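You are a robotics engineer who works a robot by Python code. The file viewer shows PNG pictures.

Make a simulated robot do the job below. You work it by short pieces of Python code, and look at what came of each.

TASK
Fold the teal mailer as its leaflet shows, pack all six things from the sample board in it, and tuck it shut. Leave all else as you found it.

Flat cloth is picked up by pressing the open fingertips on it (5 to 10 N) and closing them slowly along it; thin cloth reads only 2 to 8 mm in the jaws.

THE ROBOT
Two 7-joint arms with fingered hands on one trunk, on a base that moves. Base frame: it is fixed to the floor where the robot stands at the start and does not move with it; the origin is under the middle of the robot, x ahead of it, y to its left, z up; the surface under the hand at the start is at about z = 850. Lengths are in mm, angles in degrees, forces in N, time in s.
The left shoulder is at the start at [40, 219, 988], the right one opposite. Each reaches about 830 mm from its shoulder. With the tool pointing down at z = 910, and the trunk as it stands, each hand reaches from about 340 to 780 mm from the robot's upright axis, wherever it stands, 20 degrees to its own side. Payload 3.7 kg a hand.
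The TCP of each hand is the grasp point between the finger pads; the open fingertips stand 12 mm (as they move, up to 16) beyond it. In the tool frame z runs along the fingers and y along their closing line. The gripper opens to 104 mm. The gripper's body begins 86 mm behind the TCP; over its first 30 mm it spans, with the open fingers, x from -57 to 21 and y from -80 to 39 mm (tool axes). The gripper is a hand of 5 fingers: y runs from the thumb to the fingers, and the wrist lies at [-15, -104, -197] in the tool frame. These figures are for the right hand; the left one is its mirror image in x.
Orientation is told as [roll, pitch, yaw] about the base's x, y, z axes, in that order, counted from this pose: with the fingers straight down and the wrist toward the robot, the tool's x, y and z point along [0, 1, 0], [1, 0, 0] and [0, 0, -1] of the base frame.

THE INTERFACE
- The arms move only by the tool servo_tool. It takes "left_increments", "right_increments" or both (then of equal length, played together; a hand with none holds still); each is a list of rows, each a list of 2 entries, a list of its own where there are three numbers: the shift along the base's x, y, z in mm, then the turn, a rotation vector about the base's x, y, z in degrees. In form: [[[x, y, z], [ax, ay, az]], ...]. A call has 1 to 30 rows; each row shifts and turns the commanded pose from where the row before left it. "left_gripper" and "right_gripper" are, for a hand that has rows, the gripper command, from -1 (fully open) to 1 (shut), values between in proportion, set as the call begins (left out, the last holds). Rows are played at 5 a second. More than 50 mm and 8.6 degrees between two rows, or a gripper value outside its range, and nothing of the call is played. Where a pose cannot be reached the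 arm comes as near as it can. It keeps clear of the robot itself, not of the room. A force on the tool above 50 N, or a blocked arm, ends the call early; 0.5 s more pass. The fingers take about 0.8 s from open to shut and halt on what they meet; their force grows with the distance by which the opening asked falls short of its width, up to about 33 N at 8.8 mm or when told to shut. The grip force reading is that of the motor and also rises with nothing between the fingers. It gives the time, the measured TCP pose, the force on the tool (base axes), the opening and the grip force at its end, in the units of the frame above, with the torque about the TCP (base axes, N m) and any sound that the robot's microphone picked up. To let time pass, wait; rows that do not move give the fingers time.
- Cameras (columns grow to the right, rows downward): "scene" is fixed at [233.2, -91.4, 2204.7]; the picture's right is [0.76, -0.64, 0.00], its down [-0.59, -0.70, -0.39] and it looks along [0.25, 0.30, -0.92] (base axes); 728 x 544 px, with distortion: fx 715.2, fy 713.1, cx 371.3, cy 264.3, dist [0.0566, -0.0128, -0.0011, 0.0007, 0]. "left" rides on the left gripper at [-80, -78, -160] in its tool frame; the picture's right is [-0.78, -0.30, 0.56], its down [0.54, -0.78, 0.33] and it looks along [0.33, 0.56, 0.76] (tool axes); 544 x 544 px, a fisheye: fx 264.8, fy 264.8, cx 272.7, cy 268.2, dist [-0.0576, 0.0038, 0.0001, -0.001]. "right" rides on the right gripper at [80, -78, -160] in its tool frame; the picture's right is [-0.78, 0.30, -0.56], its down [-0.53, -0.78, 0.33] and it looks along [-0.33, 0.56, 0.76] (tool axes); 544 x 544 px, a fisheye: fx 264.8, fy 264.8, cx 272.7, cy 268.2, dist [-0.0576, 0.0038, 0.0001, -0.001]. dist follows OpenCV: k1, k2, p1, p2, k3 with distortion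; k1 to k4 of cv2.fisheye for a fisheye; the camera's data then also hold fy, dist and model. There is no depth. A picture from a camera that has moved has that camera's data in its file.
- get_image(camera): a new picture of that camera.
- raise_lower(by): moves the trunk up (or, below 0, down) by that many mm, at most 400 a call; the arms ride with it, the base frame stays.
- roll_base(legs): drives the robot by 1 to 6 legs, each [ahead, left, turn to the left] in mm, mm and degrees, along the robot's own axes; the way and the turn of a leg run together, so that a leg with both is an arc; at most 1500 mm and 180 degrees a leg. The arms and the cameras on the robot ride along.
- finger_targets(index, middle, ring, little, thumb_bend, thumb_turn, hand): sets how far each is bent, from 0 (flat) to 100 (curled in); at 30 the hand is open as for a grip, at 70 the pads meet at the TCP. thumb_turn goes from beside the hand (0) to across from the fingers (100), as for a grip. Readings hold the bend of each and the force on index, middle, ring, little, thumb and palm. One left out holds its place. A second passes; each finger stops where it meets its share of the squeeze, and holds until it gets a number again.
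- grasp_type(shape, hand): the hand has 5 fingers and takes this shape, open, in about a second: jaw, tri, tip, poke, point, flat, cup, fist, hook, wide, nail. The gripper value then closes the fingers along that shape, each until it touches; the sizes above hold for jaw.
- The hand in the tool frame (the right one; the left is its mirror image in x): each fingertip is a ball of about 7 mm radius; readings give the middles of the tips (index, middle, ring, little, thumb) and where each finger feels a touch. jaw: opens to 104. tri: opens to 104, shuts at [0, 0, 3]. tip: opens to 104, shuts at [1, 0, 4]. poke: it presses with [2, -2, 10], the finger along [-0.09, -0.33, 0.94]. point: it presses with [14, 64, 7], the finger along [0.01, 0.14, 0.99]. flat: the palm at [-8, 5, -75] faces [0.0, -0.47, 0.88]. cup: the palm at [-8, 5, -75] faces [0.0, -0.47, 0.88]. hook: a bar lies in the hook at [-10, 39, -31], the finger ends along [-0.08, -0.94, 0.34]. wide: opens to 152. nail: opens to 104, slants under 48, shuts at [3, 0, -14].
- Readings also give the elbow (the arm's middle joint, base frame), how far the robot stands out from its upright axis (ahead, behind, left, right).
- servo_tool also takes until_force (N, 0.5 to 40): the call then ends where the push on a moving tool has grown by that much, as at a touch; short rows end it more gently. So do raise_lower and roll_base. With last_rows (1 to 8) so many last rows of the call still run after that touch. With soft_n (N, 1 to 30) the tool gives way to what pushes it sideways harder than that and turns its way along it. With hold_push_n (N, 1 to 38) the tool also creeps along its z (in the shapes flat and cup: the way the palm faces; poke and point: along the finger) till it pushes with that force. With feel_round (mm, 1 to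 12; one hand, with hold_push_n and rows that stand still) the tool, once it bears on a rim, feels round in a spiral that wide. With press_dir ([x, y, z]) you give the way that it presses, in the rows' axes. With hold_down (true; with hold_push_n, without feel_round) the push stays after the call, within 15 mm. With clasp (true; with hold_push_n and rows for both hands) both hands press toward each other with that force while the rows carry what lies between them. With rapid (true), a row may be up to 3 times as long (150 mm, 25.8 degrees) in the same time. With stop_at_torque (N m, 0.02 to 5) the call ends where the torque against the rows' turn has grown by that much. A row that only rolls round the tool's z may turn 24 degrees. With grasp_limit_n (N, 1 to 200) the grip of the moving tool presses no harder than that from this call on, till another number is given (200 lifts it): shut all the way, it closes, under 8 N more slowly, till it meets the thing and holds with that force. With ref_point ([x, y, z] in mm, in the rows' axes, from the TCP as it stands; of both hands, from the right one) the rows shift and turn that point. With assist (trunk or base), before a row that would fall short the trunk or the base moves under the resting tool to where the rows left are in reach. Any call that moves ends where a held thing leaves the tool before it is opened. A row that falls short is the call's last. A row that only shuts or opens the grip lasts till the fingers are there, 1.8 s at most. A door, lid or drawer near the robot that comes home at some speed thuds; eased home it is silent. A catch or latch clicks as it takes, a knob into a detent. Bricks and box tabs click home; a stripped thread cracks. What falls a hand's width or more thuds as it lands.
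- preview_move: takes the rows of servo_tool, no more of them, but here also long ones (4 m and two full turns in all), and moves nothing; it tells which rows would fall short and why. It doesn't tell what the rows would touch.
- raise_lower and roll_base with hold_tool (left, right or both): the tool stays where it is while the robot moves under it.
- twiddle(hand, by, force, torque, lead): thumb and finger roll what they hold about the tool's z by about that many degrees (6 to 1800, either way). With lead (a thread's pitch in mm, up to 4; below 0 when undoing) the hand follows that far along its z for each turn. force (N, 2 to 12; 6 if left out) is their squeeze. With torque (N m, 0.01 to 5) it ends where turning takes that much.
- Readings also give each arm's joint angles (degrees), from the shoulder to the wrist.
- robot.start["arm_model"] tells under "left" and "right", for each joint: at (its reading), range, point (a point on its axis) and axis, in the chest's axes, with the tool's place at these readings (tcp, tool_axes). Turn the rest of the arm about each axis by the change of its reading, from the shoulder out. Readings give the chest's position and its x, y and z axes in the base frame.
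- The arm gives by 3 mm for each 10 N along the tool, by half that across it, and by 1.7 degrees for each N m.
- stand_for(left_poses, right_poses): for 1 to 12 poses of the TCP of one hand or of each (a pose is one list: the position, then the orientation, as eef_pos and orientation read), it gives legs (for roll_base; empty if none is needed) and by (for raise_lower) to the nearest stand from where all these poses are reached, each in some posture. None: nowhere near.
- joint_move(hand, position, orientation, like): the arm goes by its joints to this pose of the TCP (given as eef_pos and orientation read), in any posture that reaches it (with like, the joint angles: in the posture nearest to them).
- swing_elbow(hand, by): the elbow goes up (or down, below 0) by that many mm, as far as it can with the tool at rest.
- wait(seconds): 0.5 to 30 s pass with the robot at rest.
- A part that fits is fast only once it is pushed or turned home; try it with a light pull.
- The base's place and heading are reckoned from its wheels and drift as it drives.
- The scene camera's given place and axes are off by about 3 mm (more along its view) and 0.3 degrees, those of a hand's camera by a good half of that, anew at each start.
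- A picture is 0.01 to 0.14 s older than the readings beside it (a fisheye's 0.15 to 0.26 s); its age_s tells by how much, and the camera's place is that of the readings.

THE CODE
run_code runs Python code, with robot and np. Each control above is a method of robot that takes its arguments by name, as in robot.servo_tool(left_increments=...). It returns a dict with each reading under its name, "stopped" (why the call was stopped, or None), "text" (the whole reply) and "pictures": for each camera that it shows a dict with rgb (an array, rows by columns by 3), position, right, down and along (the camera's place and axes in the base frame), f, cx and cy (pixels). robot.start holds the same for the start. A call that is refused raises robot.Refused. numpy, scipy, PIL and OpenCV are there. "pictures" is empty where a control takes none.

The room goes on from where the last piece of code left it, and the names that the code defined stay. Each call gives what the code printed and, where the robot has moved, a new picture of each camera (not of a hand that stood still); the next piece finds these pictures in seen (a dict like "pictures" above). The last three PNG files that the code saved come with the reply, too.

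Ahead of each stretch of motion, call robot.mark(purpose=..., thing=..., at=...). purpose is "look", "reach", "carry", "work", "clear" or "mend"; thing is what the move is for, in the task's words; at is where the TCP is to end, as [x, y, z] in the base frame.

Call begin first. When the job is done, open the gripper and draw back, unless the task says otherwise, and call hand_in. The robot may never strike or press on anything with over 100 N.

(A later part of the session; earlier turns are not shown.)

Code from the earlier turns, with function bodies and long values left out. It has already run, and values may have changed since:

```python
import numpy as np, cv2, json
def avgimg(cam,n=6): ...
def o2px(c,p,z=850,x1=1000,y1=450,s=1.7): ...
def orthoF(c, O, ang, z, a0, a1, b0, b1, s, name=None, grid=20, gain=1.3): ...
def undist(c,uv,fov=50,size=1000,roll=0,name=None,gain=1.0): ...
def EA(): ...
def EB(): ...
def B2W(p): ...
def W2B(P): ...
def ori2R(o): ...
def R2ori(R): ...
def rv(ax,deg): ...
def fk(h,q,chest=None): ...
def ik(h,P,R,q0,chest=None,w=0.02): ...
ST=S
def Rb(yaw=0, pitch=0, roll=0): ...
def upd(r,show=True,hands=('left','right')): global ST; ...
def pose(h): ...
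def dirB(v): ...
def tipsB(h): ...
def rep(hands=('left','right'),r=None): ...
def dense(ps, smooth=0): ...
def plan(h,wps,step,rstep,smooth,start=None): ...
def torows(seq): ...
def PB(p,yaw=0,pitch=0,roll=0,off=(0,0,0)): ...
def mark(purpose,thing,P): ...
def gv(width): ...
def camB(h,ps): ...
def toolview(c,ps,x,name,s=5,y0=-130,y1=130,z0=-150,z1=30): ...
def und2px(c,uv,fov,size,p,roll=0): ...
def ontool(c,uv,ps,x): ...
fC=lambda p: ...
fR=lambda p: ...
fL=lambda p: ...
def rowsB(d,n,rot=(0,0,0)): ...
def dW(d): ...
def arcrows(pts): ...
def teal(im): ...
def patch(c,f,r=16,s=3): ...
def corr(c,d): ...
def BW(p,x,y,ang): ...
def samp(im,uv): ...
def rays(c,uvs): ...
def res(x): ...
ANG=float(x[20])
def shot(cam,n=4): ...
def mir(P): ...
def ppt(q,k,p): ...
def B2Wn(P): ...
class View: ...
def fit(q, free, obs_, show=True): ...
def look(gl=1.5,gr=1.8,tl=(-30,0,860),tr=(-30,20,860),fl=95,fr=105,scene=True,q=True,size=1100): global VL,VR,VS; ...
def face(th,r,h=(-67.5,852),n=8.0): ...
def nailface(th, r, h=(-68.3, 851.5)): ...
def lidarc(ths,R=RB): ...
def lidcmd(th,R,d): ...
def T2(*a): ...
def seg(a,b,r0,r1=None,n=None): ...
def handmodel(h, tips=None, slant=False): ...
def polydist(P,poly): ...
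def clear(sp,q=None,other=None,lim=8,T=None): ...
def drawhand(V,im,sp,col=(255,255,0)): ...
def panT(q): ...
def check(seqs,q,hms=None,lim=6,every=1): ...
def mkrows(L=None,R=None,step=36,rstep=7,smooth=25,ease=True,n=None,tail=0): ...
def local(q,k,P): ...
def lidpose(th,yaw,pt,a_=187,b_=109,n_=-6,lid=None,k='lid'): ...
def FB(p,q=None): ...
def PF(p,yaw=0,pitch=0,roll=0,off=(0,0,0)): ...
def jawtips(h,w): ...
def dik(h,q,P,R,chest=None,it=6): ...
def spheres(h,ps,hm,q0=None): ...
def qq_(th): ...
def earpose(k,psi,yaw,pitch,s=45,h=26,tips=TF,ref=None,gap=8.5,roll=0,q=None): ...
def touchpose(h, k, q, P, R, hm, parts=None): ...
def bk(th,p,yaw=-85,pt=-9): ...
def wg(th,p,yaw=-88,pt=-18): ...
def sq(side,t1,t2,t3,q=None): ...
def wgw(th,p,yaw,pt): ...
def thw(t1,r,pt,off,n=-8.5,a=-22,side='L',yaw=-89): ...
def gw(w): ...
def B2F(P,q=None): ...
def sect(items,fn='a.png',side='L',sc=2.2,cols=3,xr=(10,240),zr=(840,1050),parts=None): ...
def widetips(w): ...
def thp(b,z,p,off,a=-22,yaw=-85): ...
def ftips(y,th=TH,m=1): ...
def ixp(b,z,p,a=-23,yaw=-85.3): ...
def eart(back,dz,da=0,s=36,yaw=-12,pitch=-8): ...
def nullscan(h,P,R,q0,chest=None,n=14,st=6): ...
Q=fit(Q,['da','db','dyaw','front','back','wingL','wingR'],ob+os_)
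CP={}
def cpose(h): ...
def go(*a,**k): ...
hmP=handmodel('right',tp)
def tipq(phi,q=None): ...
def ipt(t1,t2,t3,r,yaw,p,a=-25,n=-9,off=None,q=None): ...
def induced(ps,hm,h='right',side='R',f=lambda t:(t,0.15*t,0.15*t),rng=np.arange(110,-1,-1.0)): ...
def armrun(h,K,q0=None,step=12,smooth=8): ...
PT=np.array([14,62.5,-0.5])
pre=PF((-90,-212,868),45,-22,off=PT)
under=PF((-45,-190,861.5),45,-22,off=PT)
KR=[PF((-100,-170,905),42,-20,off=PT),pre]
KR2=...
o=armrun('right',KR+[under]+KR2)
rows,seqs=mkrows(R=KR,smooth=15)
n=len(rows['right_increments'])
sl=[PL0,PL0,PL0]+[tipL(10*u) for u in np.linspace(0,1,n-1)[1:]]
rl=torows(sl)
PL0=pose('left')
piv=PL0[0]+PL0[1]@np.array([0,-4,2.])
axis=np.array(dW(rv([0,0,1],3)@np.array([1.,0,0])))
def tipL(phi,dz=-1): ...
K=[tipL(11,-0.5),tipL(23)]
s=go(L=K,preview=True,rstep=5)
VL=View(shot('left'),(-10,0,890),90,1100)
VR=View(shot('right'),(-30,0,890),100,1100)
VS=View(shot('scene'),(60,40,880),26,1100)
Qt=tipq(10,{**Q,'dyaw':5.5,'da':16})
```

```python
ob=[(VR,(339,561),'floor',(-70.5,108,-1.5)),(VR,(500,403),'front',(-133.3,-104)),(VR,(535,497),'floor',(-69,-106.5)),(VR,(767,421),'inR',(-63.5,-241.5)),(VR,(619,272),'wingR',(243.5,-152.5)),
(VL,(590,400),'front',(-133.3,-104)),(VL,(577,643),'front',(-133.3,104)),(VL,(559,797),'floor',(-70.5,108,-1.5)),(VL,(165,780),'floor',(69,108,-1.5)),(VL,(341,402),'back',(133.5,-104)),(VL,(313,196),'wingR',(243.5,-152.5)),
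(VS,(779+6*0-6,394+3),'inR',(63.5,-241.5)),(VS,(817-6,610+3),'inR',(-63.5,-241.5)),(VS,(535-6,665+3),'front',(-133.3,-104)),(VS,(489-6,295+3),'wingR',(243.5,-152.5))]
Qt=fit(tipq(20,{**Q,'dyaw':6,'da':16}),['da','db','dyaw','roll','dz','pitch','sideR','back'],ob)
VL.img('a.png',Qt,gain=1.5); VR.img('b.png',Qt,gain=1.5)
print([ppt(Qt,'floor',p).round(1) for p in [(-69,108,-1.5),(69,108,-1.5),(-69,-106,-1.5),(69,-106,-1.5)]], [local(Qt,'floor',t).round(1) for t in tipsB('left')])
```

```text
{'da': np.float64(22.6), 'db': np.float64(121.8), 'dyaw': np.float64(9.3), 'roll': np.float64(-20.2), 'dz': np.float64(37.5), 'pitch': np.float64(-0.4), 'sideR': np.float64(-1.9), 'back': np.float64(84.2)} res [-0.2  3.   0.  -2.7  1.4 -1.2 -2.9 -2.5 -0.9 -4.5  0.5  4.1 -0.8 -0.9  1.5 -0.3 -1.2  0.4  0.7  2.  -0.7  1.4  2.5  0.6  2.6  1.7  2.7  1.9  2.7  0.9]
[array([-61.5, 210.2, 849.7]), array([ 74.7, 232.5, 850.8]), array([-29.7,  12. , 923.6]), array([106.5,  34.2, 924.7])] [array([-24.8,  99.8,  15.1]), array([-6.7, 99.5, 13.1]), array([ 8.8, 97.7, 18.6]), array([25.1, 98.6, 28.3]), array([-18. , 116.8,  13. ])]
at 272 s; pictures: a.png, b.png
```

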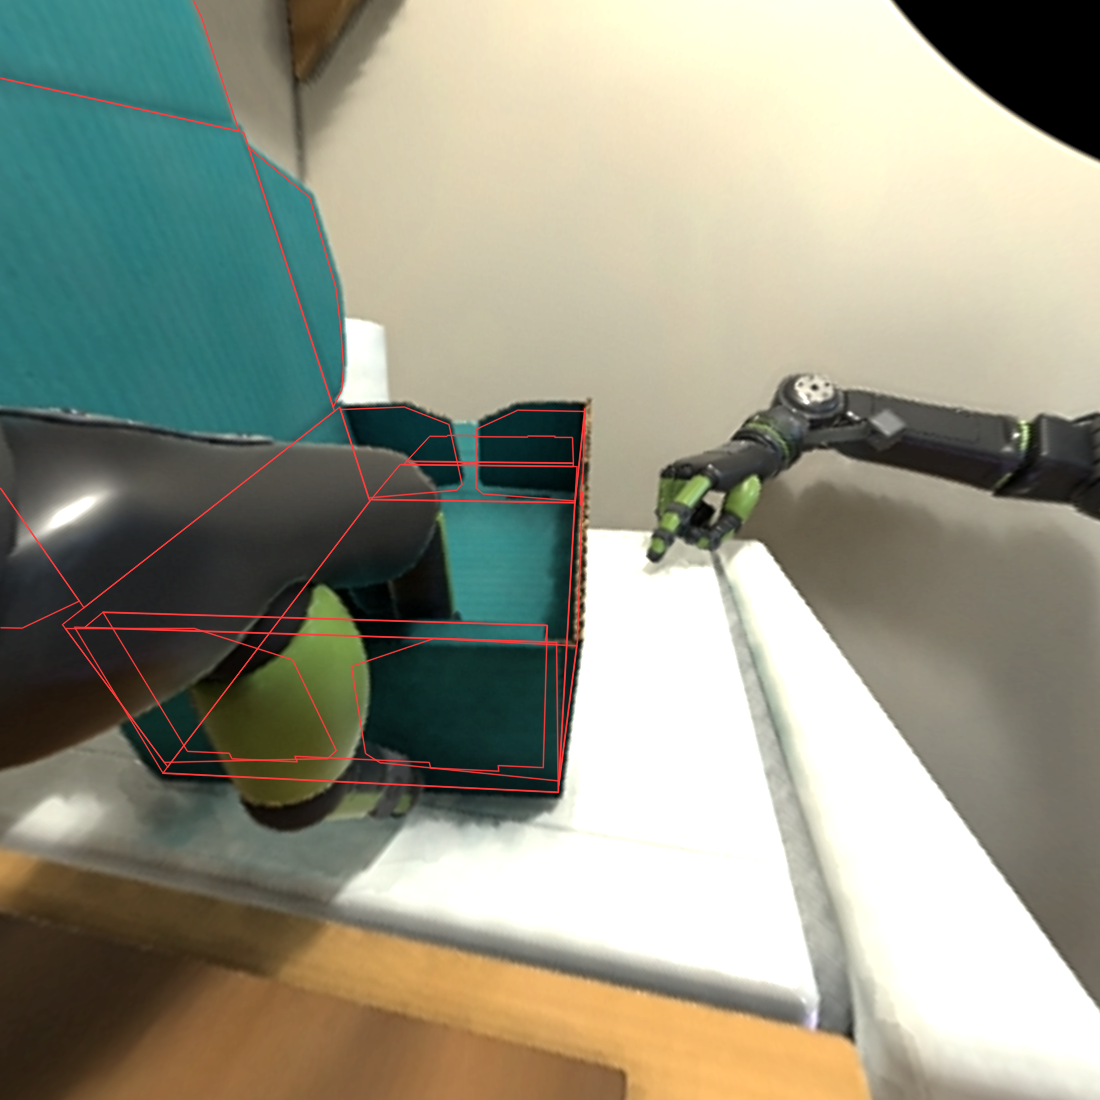

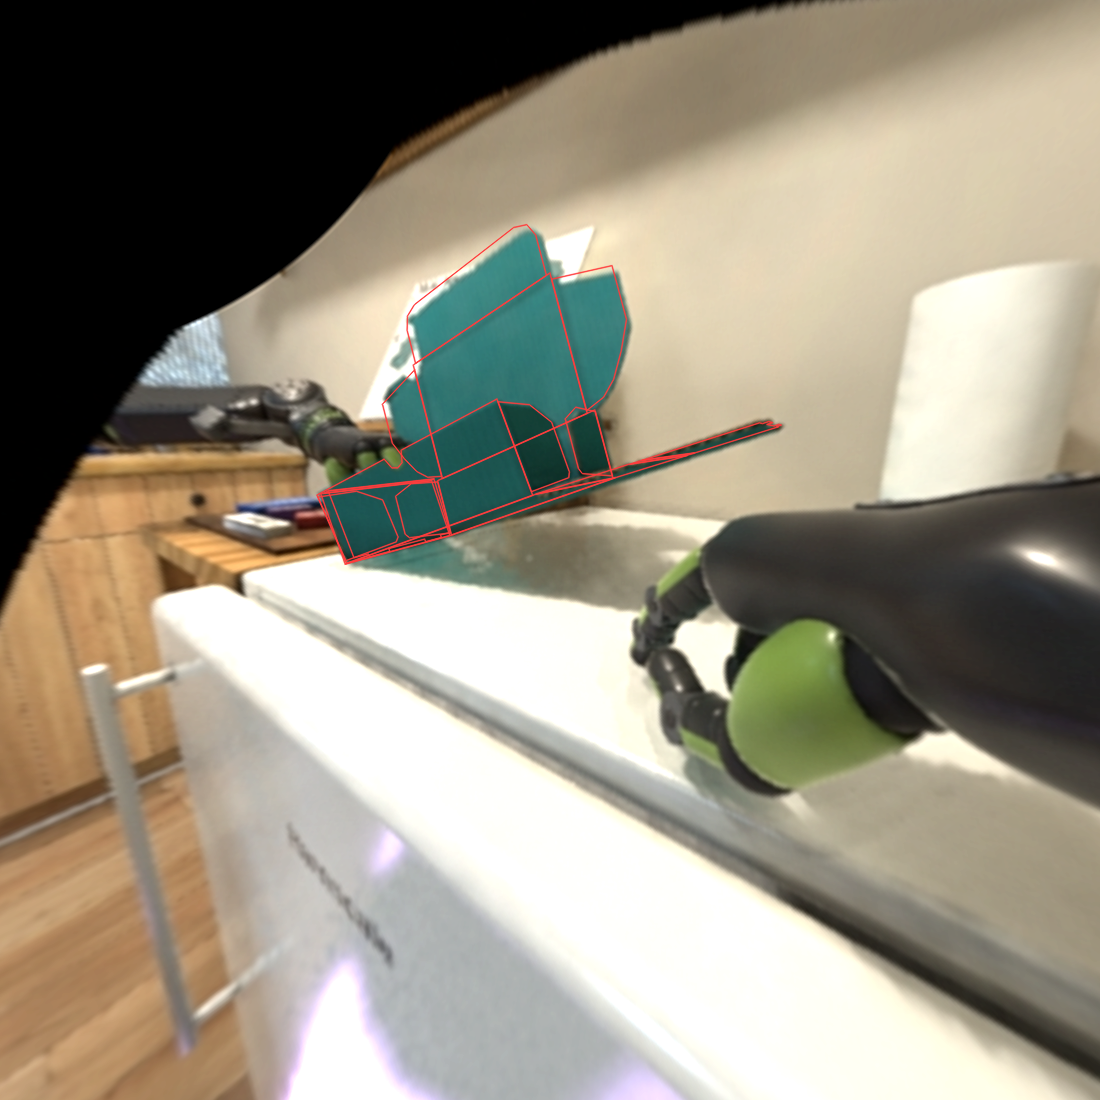

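```python
def boxT(q): R,t=panT(q)['floor']; return R,t
RB=rv([0,0,1],ANG)
def follow(q_from,q_to,ps,extra=0):
    R0_,t0=boxT(q_from); R1,t1=boxT(q_to); P=W2B(ps[0]); Rr=RB.T@ps[1]
    P1=R1@R0_.T@(P-t0)+t1; Rr1=R1@R0_.T@Rr
    if extra:
        c=P1+Rr1@np.array([0,-4,2.]); E=rv(R1[:,0],extra); P1=c+E@(P1-c); Rr1=E@Rr1
    return (B2W(P1),RB@Rr1)
Qf={**Q,'da':-8,'db':117,'dyaw':-6,'roll':0,'dz':0,'pitch':0,'back':84.5}
Q=Qf; PL0=pose('left'); hmL=handmodel('left')
qs=[Qt,tipq(20,{**Qf,'dyaw':1.5,'da':5}),tipq(19,Qf),tipq(12,Qf),tipq(6,Qf),Qf,Qf]
sl=[PL0]+[follow(Qt,q,PL0,e) for q,e in zip(qs[1:],[0,0,0,1,3,8])]
kR=PF((-33,-200,903),51,-37,off=PT)
KR=[PF((-45,-203,878),51,-28,off=PT),kR]
rows,seqs=mkrows(R=KR,n=6,ease=False)
for i in range(1,7):
    q=np.array(ST['right_joint angles'],float); ql=np.array(ST['left_joint angles'],float)
    sp=spheres('right',seqs['right'][i],hmP,q); s2=spheres('left',sl[i],hmL,ql)
    print(i,sp['forearm'][0,:3].round(),clear(sp,qs[i],None,5),'| L:',clear(s2,None,None,3),W2B(sl[i][0]).round())
print(induced(kR,hmP))
rl=torows(sl)
print(robot.preview_move(left_increments=rl,right_increments=rows['right_increments'])['text'].split('\n')[0])
print([np.linalg.norm(r[1]).round(1) for r in rl])
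```

```text
1 [-508. -249.  931.]  | L:  [-16. 227. 870.]
2 [-510. -246.  926.]  | L:  [-14. 229. 870.]
3 [-510. -243.  922.] index/inR:-5 | L:  [-15. 227. 870.]
4 [-509. -239.  919.] index/inR:4 indextip/inR:-2 middle/inR:4 thumb/inR:1 thumbtip/inR:0 | L:  [-15. 225. 869.]
5 [-507. -236.  915.]  | L:  [-15. 223. 869.]
6 [-505. -232.  912.]  | L:  [-15. 223. 869.]
(np.float64(33.0), 'inR', 'index', array([ -41., -228.,  -10.]))
every row is in reach
[np.float64(7.8), np.float64(7.6), np.float64(7.0), np.float64(7.0), np.float64(8.0), np.float64(5.0)]
at 272 s; pictures: scene
```

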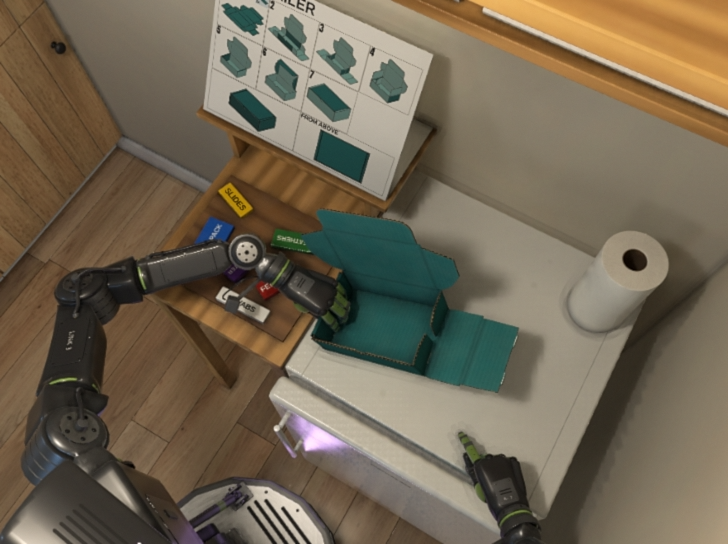

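```python
qs=[tipq(20,{**Qf,'dyaw':5,'da':13}),tipq(20,{**Qf,'dyaw':-1,'da':1}),tipq(19,Qf),tipq(15,Qf),tipq(10,Qf),tipq(5,Qf),Qf,Qf]
sl=[PL0]+[follow(Qt,q,PL0,e) for q,e in zip(qs,[0,0,0,0,0,1,3,8])]
k1=PF((-38,-203,876),51,-28,off=PT)
s1=mkrows(R=[k1],n=3,ease=False)[1]['right']; CP['right']=k1; s2=mkrows(R=[kR],n=5,ease=False)[1]['right']; CP.clear()
sr=s1+s2[1:]
rl,rr=torows(sl),torows(sr)
t=robot.preview_move(left_increments=rl,right_increments=rr)['text'].split('\n')[0]; print(t)
assert 'every row' in t
mark('work','teal mailer: right side wall',kR)
upd(robot.servo_tool(left_increments=rl,right_increments=rr))
print(B2F(tipsB('right')[0]))
Q=sq('R',33,4,4,Qf)
VL=View(shot('left'),(-10,0,890),90,1100); VR=View(shot('right'),(-30,40,900),100,1100); VS=View(shot('scene'),(60,40,880),26,1100)
VL.img('a.png',Q,gain=1.5); VR.img('b.png',Q,gain=1.5); VS.img('c.png',Q,gain=1.4)
```

```text
every row is in reach
t 274.8 stopped: None
   | left_touch: [[-5.8, -0.6, 3.7], [10.1, -2.1, 5.0], [26.7, -4.5, -0.7], -, [0.9, -12.5, 2.0]]
   | right_touch: [[14.9, 59.4, -46.0], -, -, -, -]
   | left joints allow a turn about the tool's z of: [120.0, -210.0]
   | right joints allow a turn about the tool's z of: [200.0, -120.0]
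  left tcpB [-15.9 220.2 866.3] rpyB [  -3.9   -3.1 -103.7] F [-0.2 -0.5  2. ] w 0.2 ff [21.0, 15.1, 2.2, 0.1, 33.1, 0.0] elbowB [-162.5  537.7 1030.9]
  right tcpB [ -86.8 -124.3  865.4] rpyB [ -0.2 -37.   45.1] F [-0.9 -0.  -1.1] w 96.2 ff [0.7, 0.0, 0.0, 0.1, 0.1, 0.0] elbowB [-508.1 -231.5  914.5]
[ -31.6 -201.   902.9]
at 275 s; pictures: scene, right, left, a.png, b.png, c.png
```

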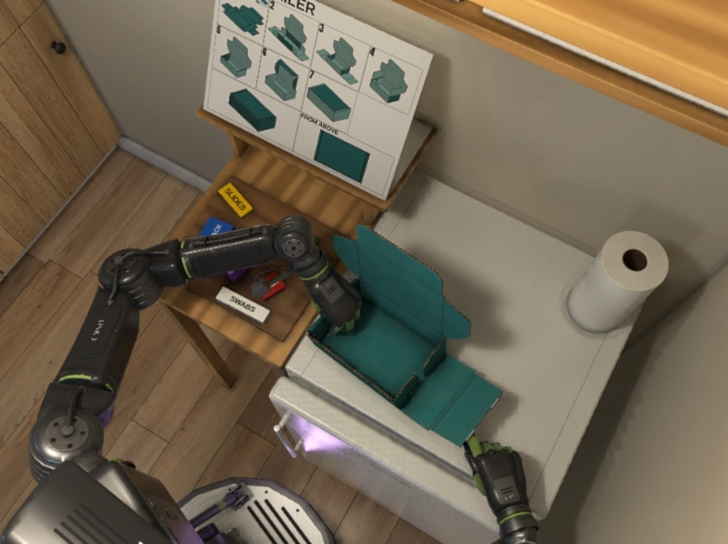

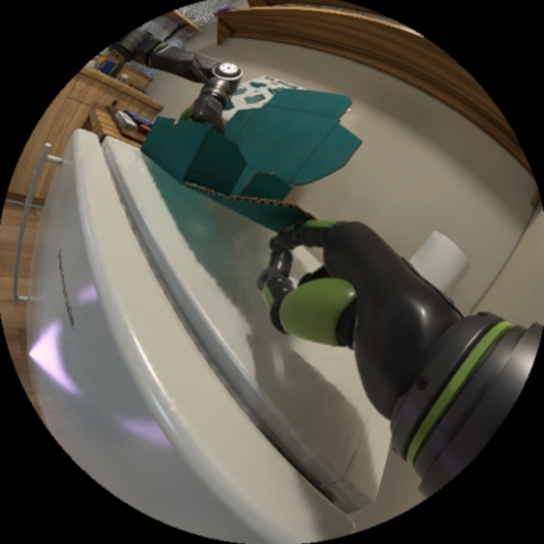

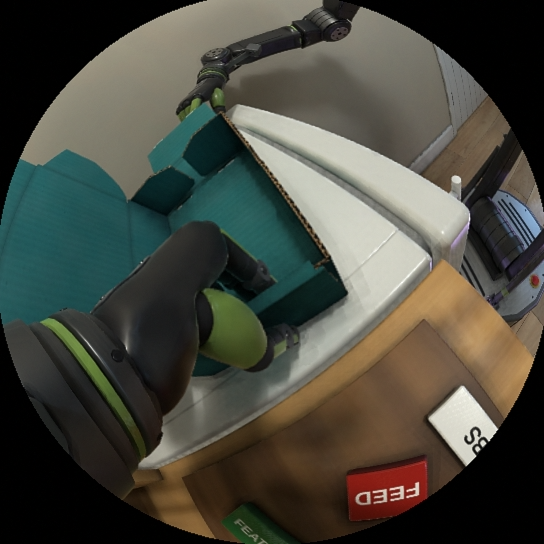

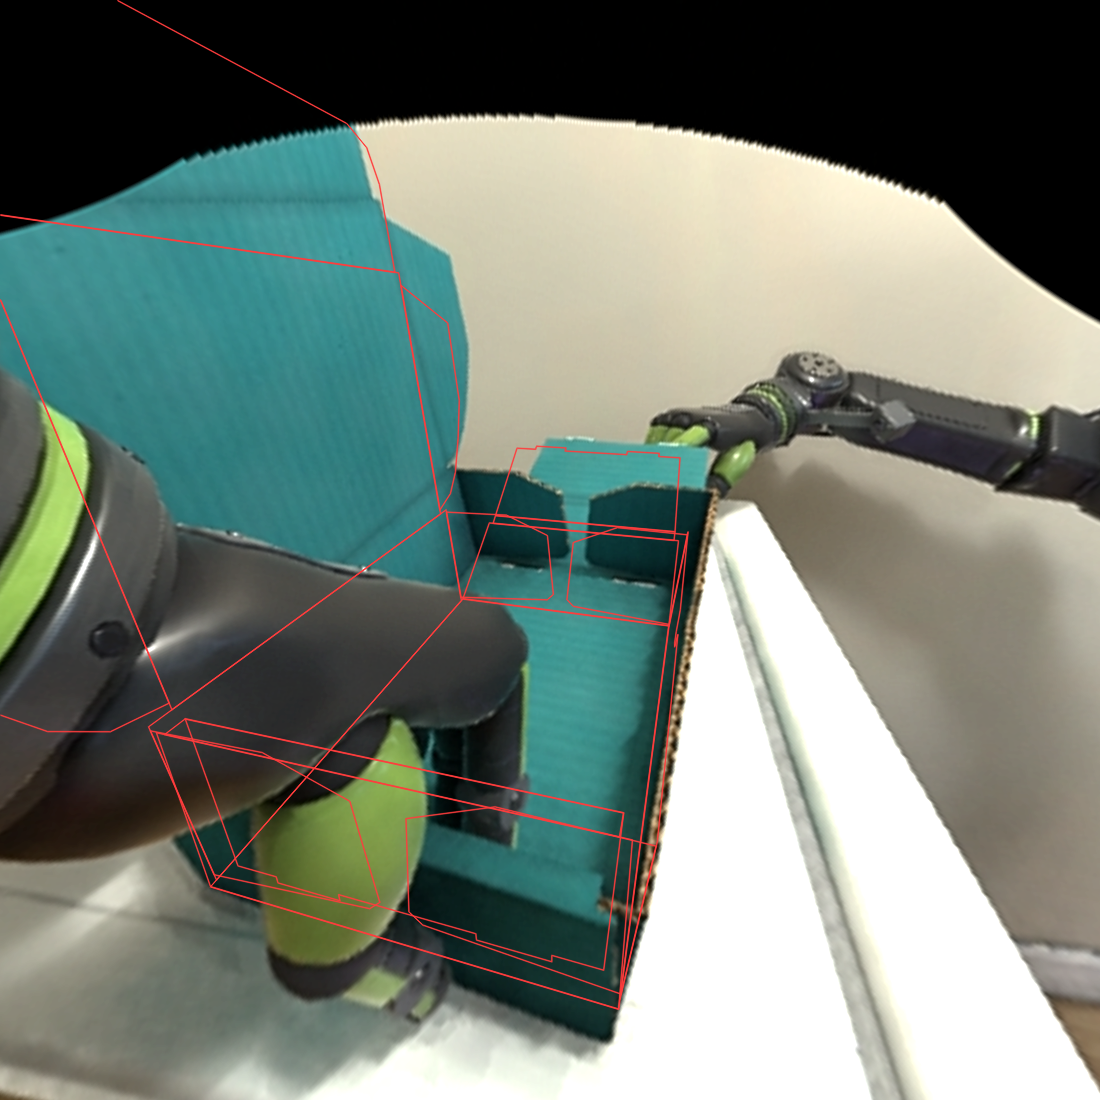

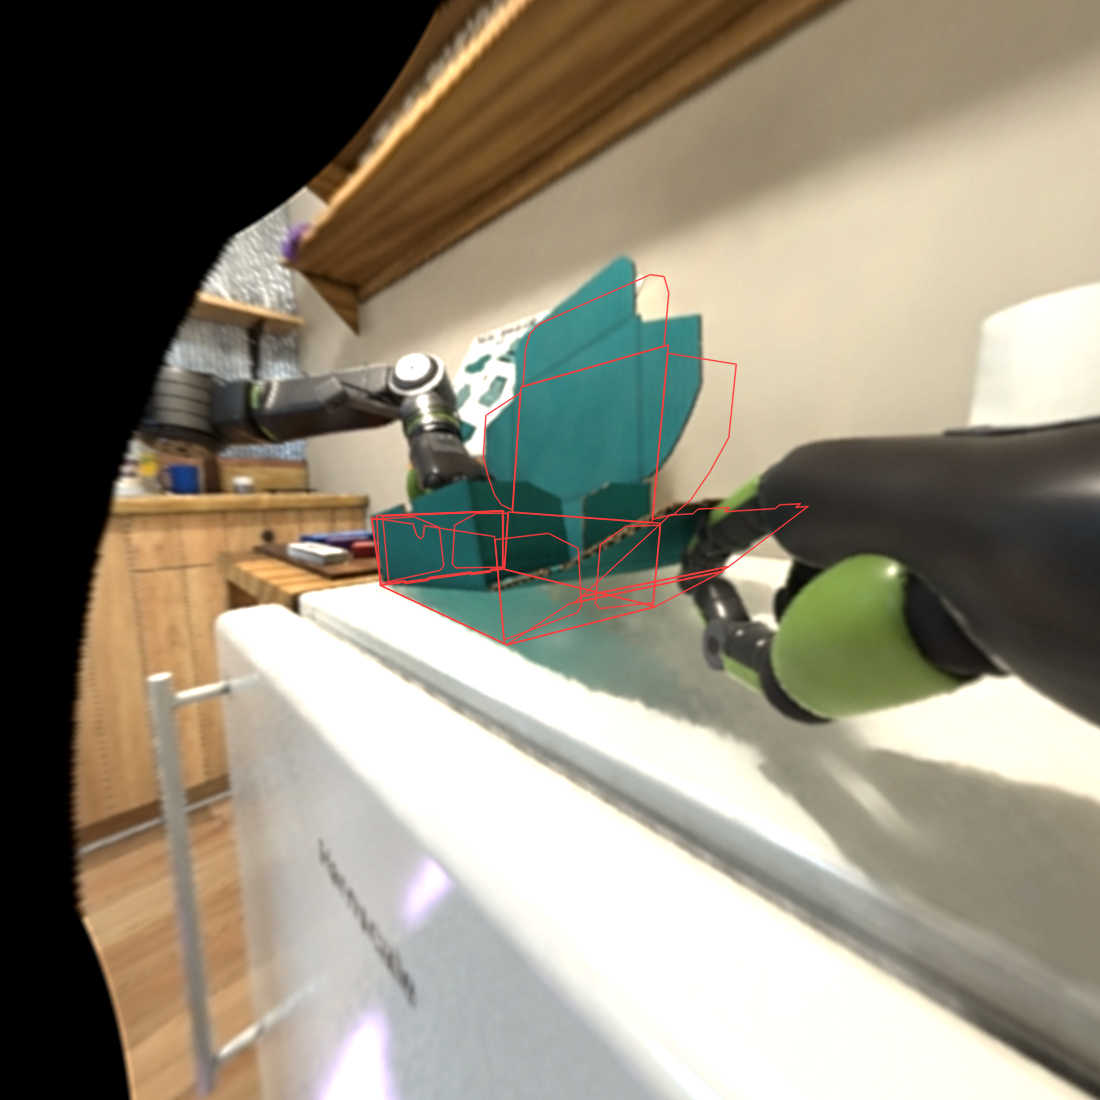

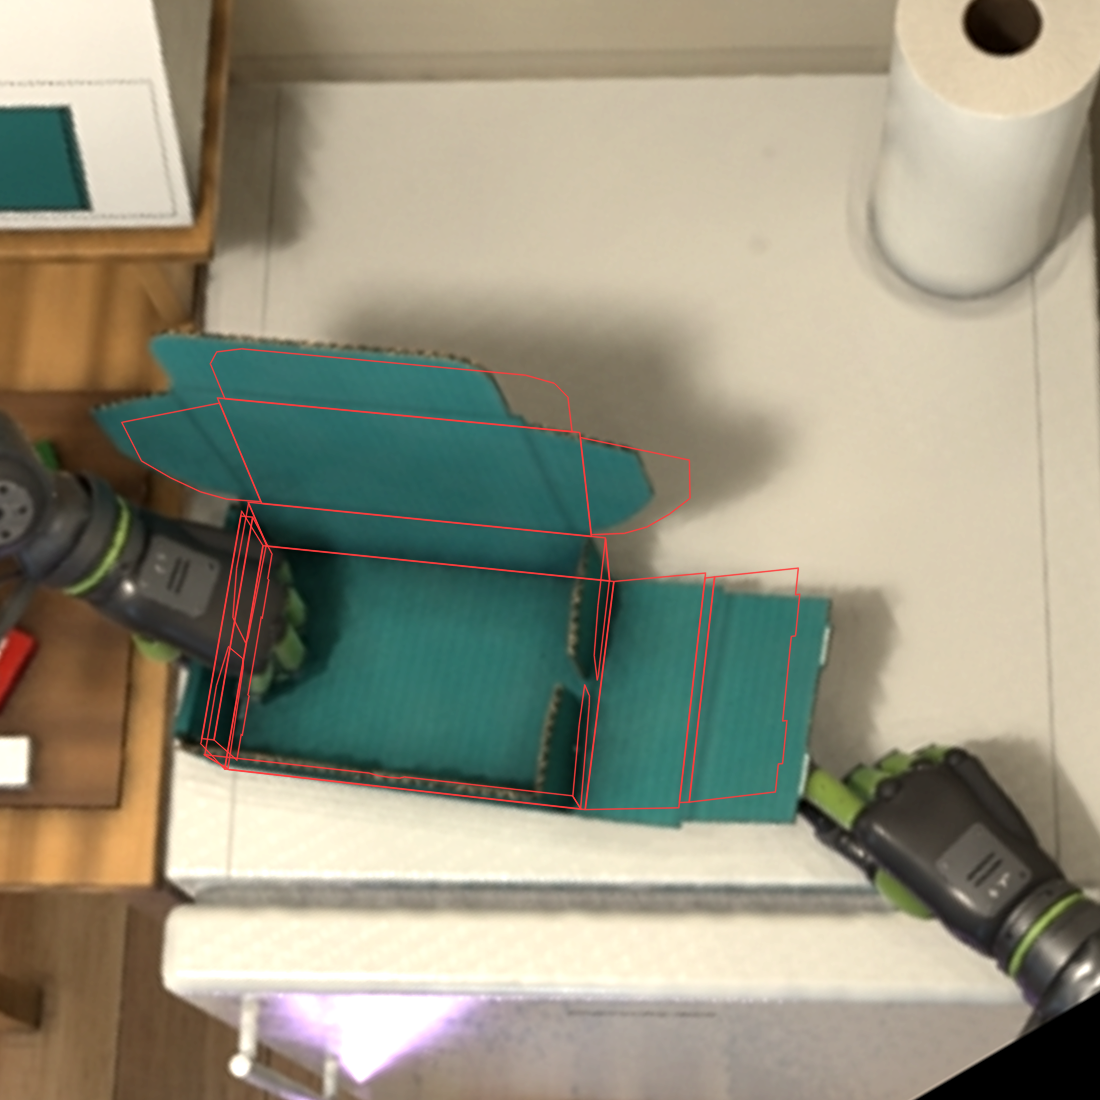

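```python
def leanL(deg,dz=0,yawq=None):
    P,R=cpose('left'); piv=P+R@np.array([0,-5,2.]); ax=np.array(dW(rv([0,0,1],Q['dyaw'] if yawq is None else yawq)@np.array([1.,0,0]))); Rr=rv(ax,deg)
    return (piv+Rr@(P-piv)+[0,0,dz],Rr@R)
K=[leanL(18,-2)]
s=go(L=K,preview=True,rstep=5); sp=spheres('left',K[0],handmodel('left'),np.array(ST['left_joint angles'],float)); print(clear({k:v for k,v in sp.items() if 'tip' not in k},Q,None,4))
mark('work','teal mailer: hold it flat',K[-1])
go(L=K,rstep=5); rep(['right'])
VL=View(shot('left'),(-10,20,890),90,1100); VR=View(shot('right'),(-30,40,900),100,1100); VS=View(shot('scene'),(60,40,880),26,1100)
VL.img('a.png',Q,gain=1.5); VR.img('b.png',Q,gain=1.5); VS.img('c.png',Q,gain=1.4)
```

```text
5 rows; every row is in reach
index/floor:3 index/efL:2 index/inL:-3 middle/fridge:3 middle/floor:0 middle/inL:0 ring/floor:2 ring/inL:2 thumb/sideL:-3 thumb/ridgeL:-3 thumb/inL:2
t 276.2 stopped: None
   | left_touch: [[-3.8, -0.8, 5.8], [8.0, -1.8, 8.1], [26.5, -4.8, 0.7], -, [0.2, -18.2, -20.1]]
   | right_touch: [[16.8, 66.4, -17.5], -, -, -, -]
   | left joints allow a turn about the tool's z of: [70.0, -220.0]
  left tcpB [-14.8 218.4 864.7] rpyB [  -5.9   13.7 -103.8] F [ 0.7 -0.8  2.9] w 1.3 ff [41.9, 39.6, 2.6, 0.0, 42.5, 0.0] elbowB [-142.3  499.5 1050.1]
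t 276.2 stopped: None
   | left_touch: [[-3.8, -0.8, 5.8], [8.0, -1.8, 8.1], [26.5, -4.8, 0.7], -, [0.2, -18.2, -20.1]]
   | right_touch: [[16.8, 66.4, -17.5], -, -, -, -]
   | left joints allow a turn about the tool's z of: [70.0, -220.0]
  right tcpB [ -86.9 -124.6  865.5] rpyB [ -0.1 -37.   45.1] F [-0.7 -1.1 -1. ] w 96.2 ff [0.9, 0.2, 0.0, 0.0, 0.1, 0.0] elbowB [-507.2 -228.3  909.4]
at 276 s; pictures: scene, left, a.png, b.png, c.png
```

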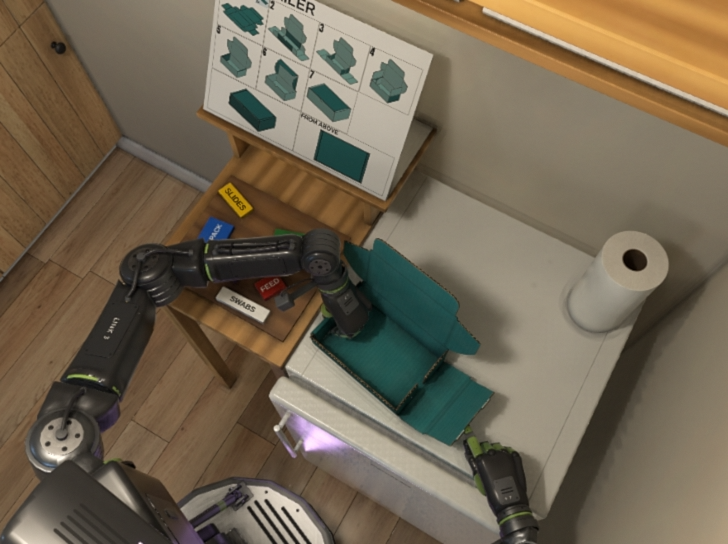

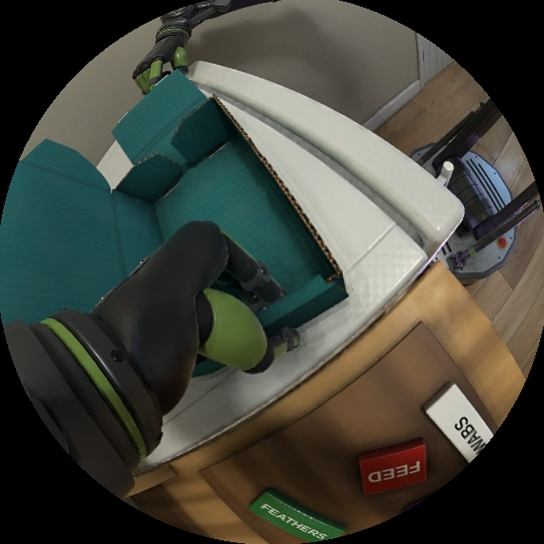

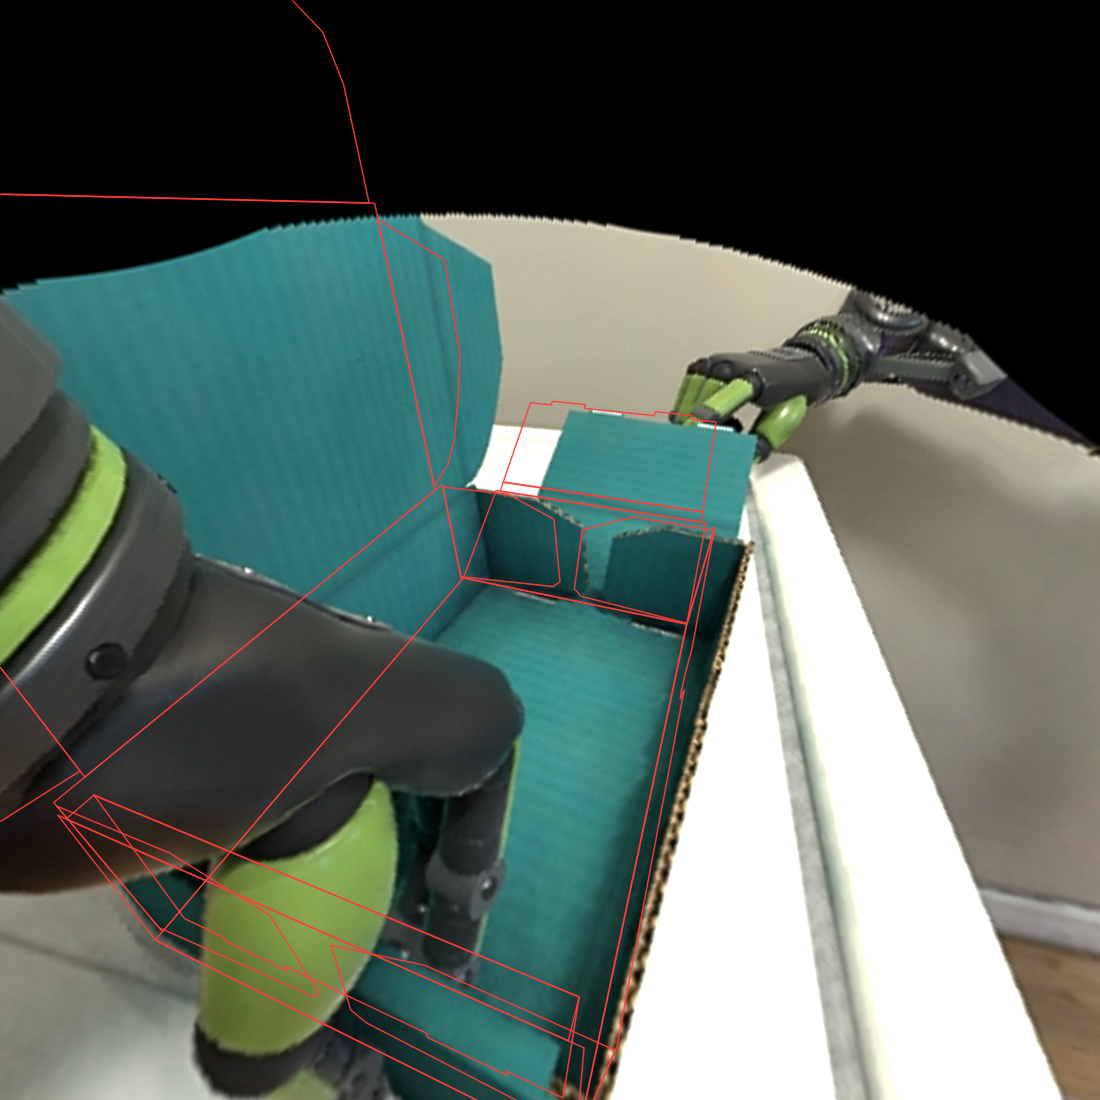

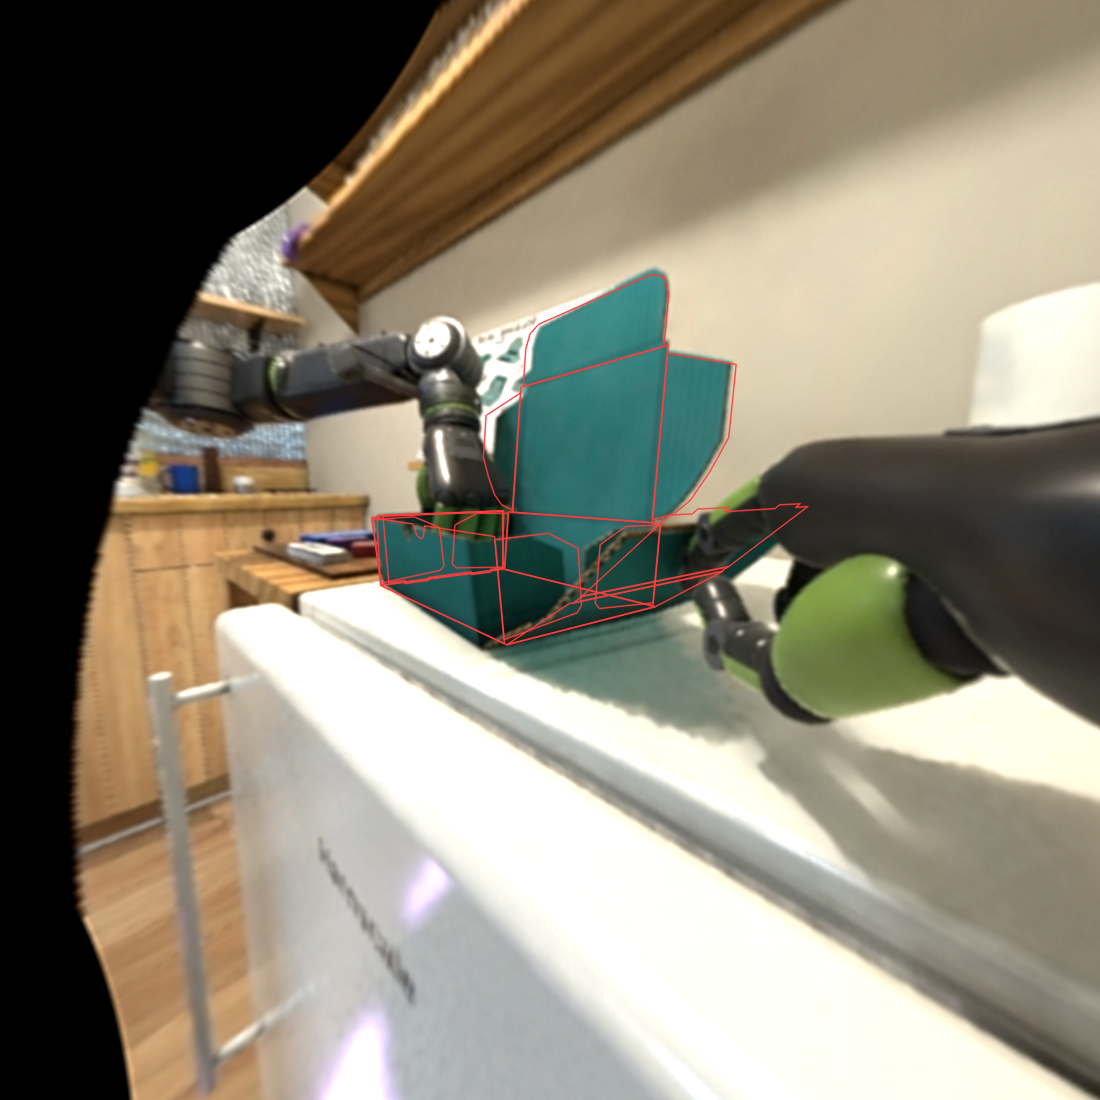

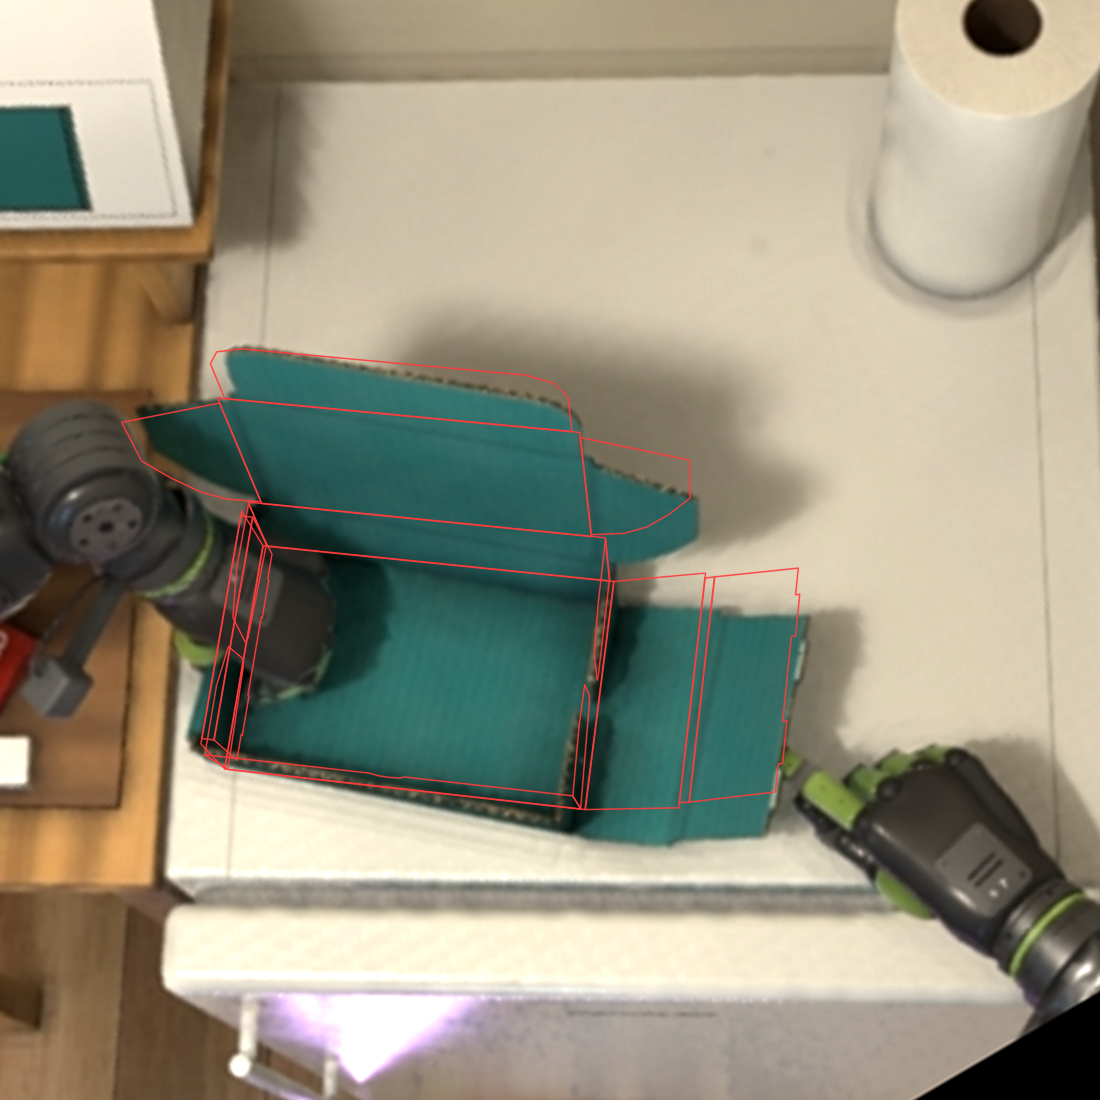

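```python
ob=[(VR,(481,648),'floor',(-70.5,-106.5,-1.5)),(VR,(381,586),'floor',(-70.5,108,-1.5)),(VR,(729,362),'wingR',(243.5,-152.5)),(VR,(628,533),'inR',(-63.5,-241.5)),(VR,(478,540),'front',(-133.3,-104)),
(VL,(750,544),'front',(-133.3,-104)),(VL,(470,486),'back',(133.5,-104)),(VL,(491,265),'wingR',(243.5,-152.5)),(VL,(571,410),'inR',(63.5,-241.5)),(VL,(757,436),'inR',(-63.5,-241.5)),(VL,(487,579),'floor',(67.5,-103,1.5)),
(VS,(809-6,617+3),'inR',(63.5,-241.5)),(VS,(767-6,836+3),'inR',(-63.5,-241.5)),(VS,(670-6,845+3),'sideR',(-69,-172)),(VS,(712-6,607+3),'sideR',(69,-172)),(VS,(195-6,745+3),'front',(-133.3,104)),(VS,(697-6,497+3),'wingR',(243.5,-152.5))]
Q=fit({**Q,'dyaw':-10},['da','db','dyaw','sideR','inR','back','front','roll'],ob)
VL.img('a.png',Q,gain=1.5); VR.img('b.png',Q,gain=1.5)
print(B2F(tipsB('right')[0]),local(Q,'inR',tipsB('right')[0]),B2F(tipsB('left')))
Q['roll']=0
KR2=[PF((-26,-190,922),57,-39,off=PT),PF((-24,-176,940),62,-40,off=PT),PF((-23,-150,958),69,-38,off=PT),PF((-22,-128,967),74,-34,off=PT)]
o=armrun('right',KR2); print('elbow',o[:,1].min(),o[:,2].min(),'wrist',o[:,4].min(),o[:,5].min(),o[:,-1].max(),o[-1,6:13].round())
for k in [pose('right')]+KR2: print(induced(k,hmP))
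```

```text
{'da': np.float64(-14.5), 'db': np.float64(117.8), 'dyaw': np.float64(-10.6), 'sideR': np.float64(33.1), 'inR': np.float64(-0.9), 'back': np.float64(85.5), 'front': np.float64(86.1), 'roll': np.float64(0.6)} res [-3.   0.5 -0.4 -1.6  1.2 -1.7 -2.2 -0.8 -3.9 -3.7 -4.3  1.1  0.4 -1.4 -1.5  0.6 -0.9  2.2 -1.3  1.4  0.8 -0.1  2.3 -0.8  1.9  0.3  1.1 -2.   1.6 -0.1  1.8
  0.7  2.   1.8]
[ -10.  -202.3  903.1] [ -10.  -215.2   -9.5] [[-24.7  99.6 861.7]
 [-10.9  98.2 861.8]
 [  9.2  98.2 861.4]
 [ 24.   94.8 872.9]
 [-17.7 117.2 866.6]]
elbow -231.0291594210195 909.8508066608944 wrist -277.9279945640083 960.204702608193 3.2226070261596554e-13 [ 50.  29. -30.  75. 107. -74. -62.]
(np.float64(32.0), 'inR', 'index', array([ -17., -232.,   -9.]))
(np.float64(41.0), 'inR', 'index', array([ -33., -233.,  -10.]))
(np.float64(50.0), 'inR', 'indextip', array([ -24., -219.,   -6.]))
(np.float64(64.0), 'inR', 'indextip', array([ -23., -222.,   -7.]))
(np.float64(74.0), 'inR', 'indextip', array([ -22., -225.,   -7.]))
at 276 s; pictures: a.png, b.png
```

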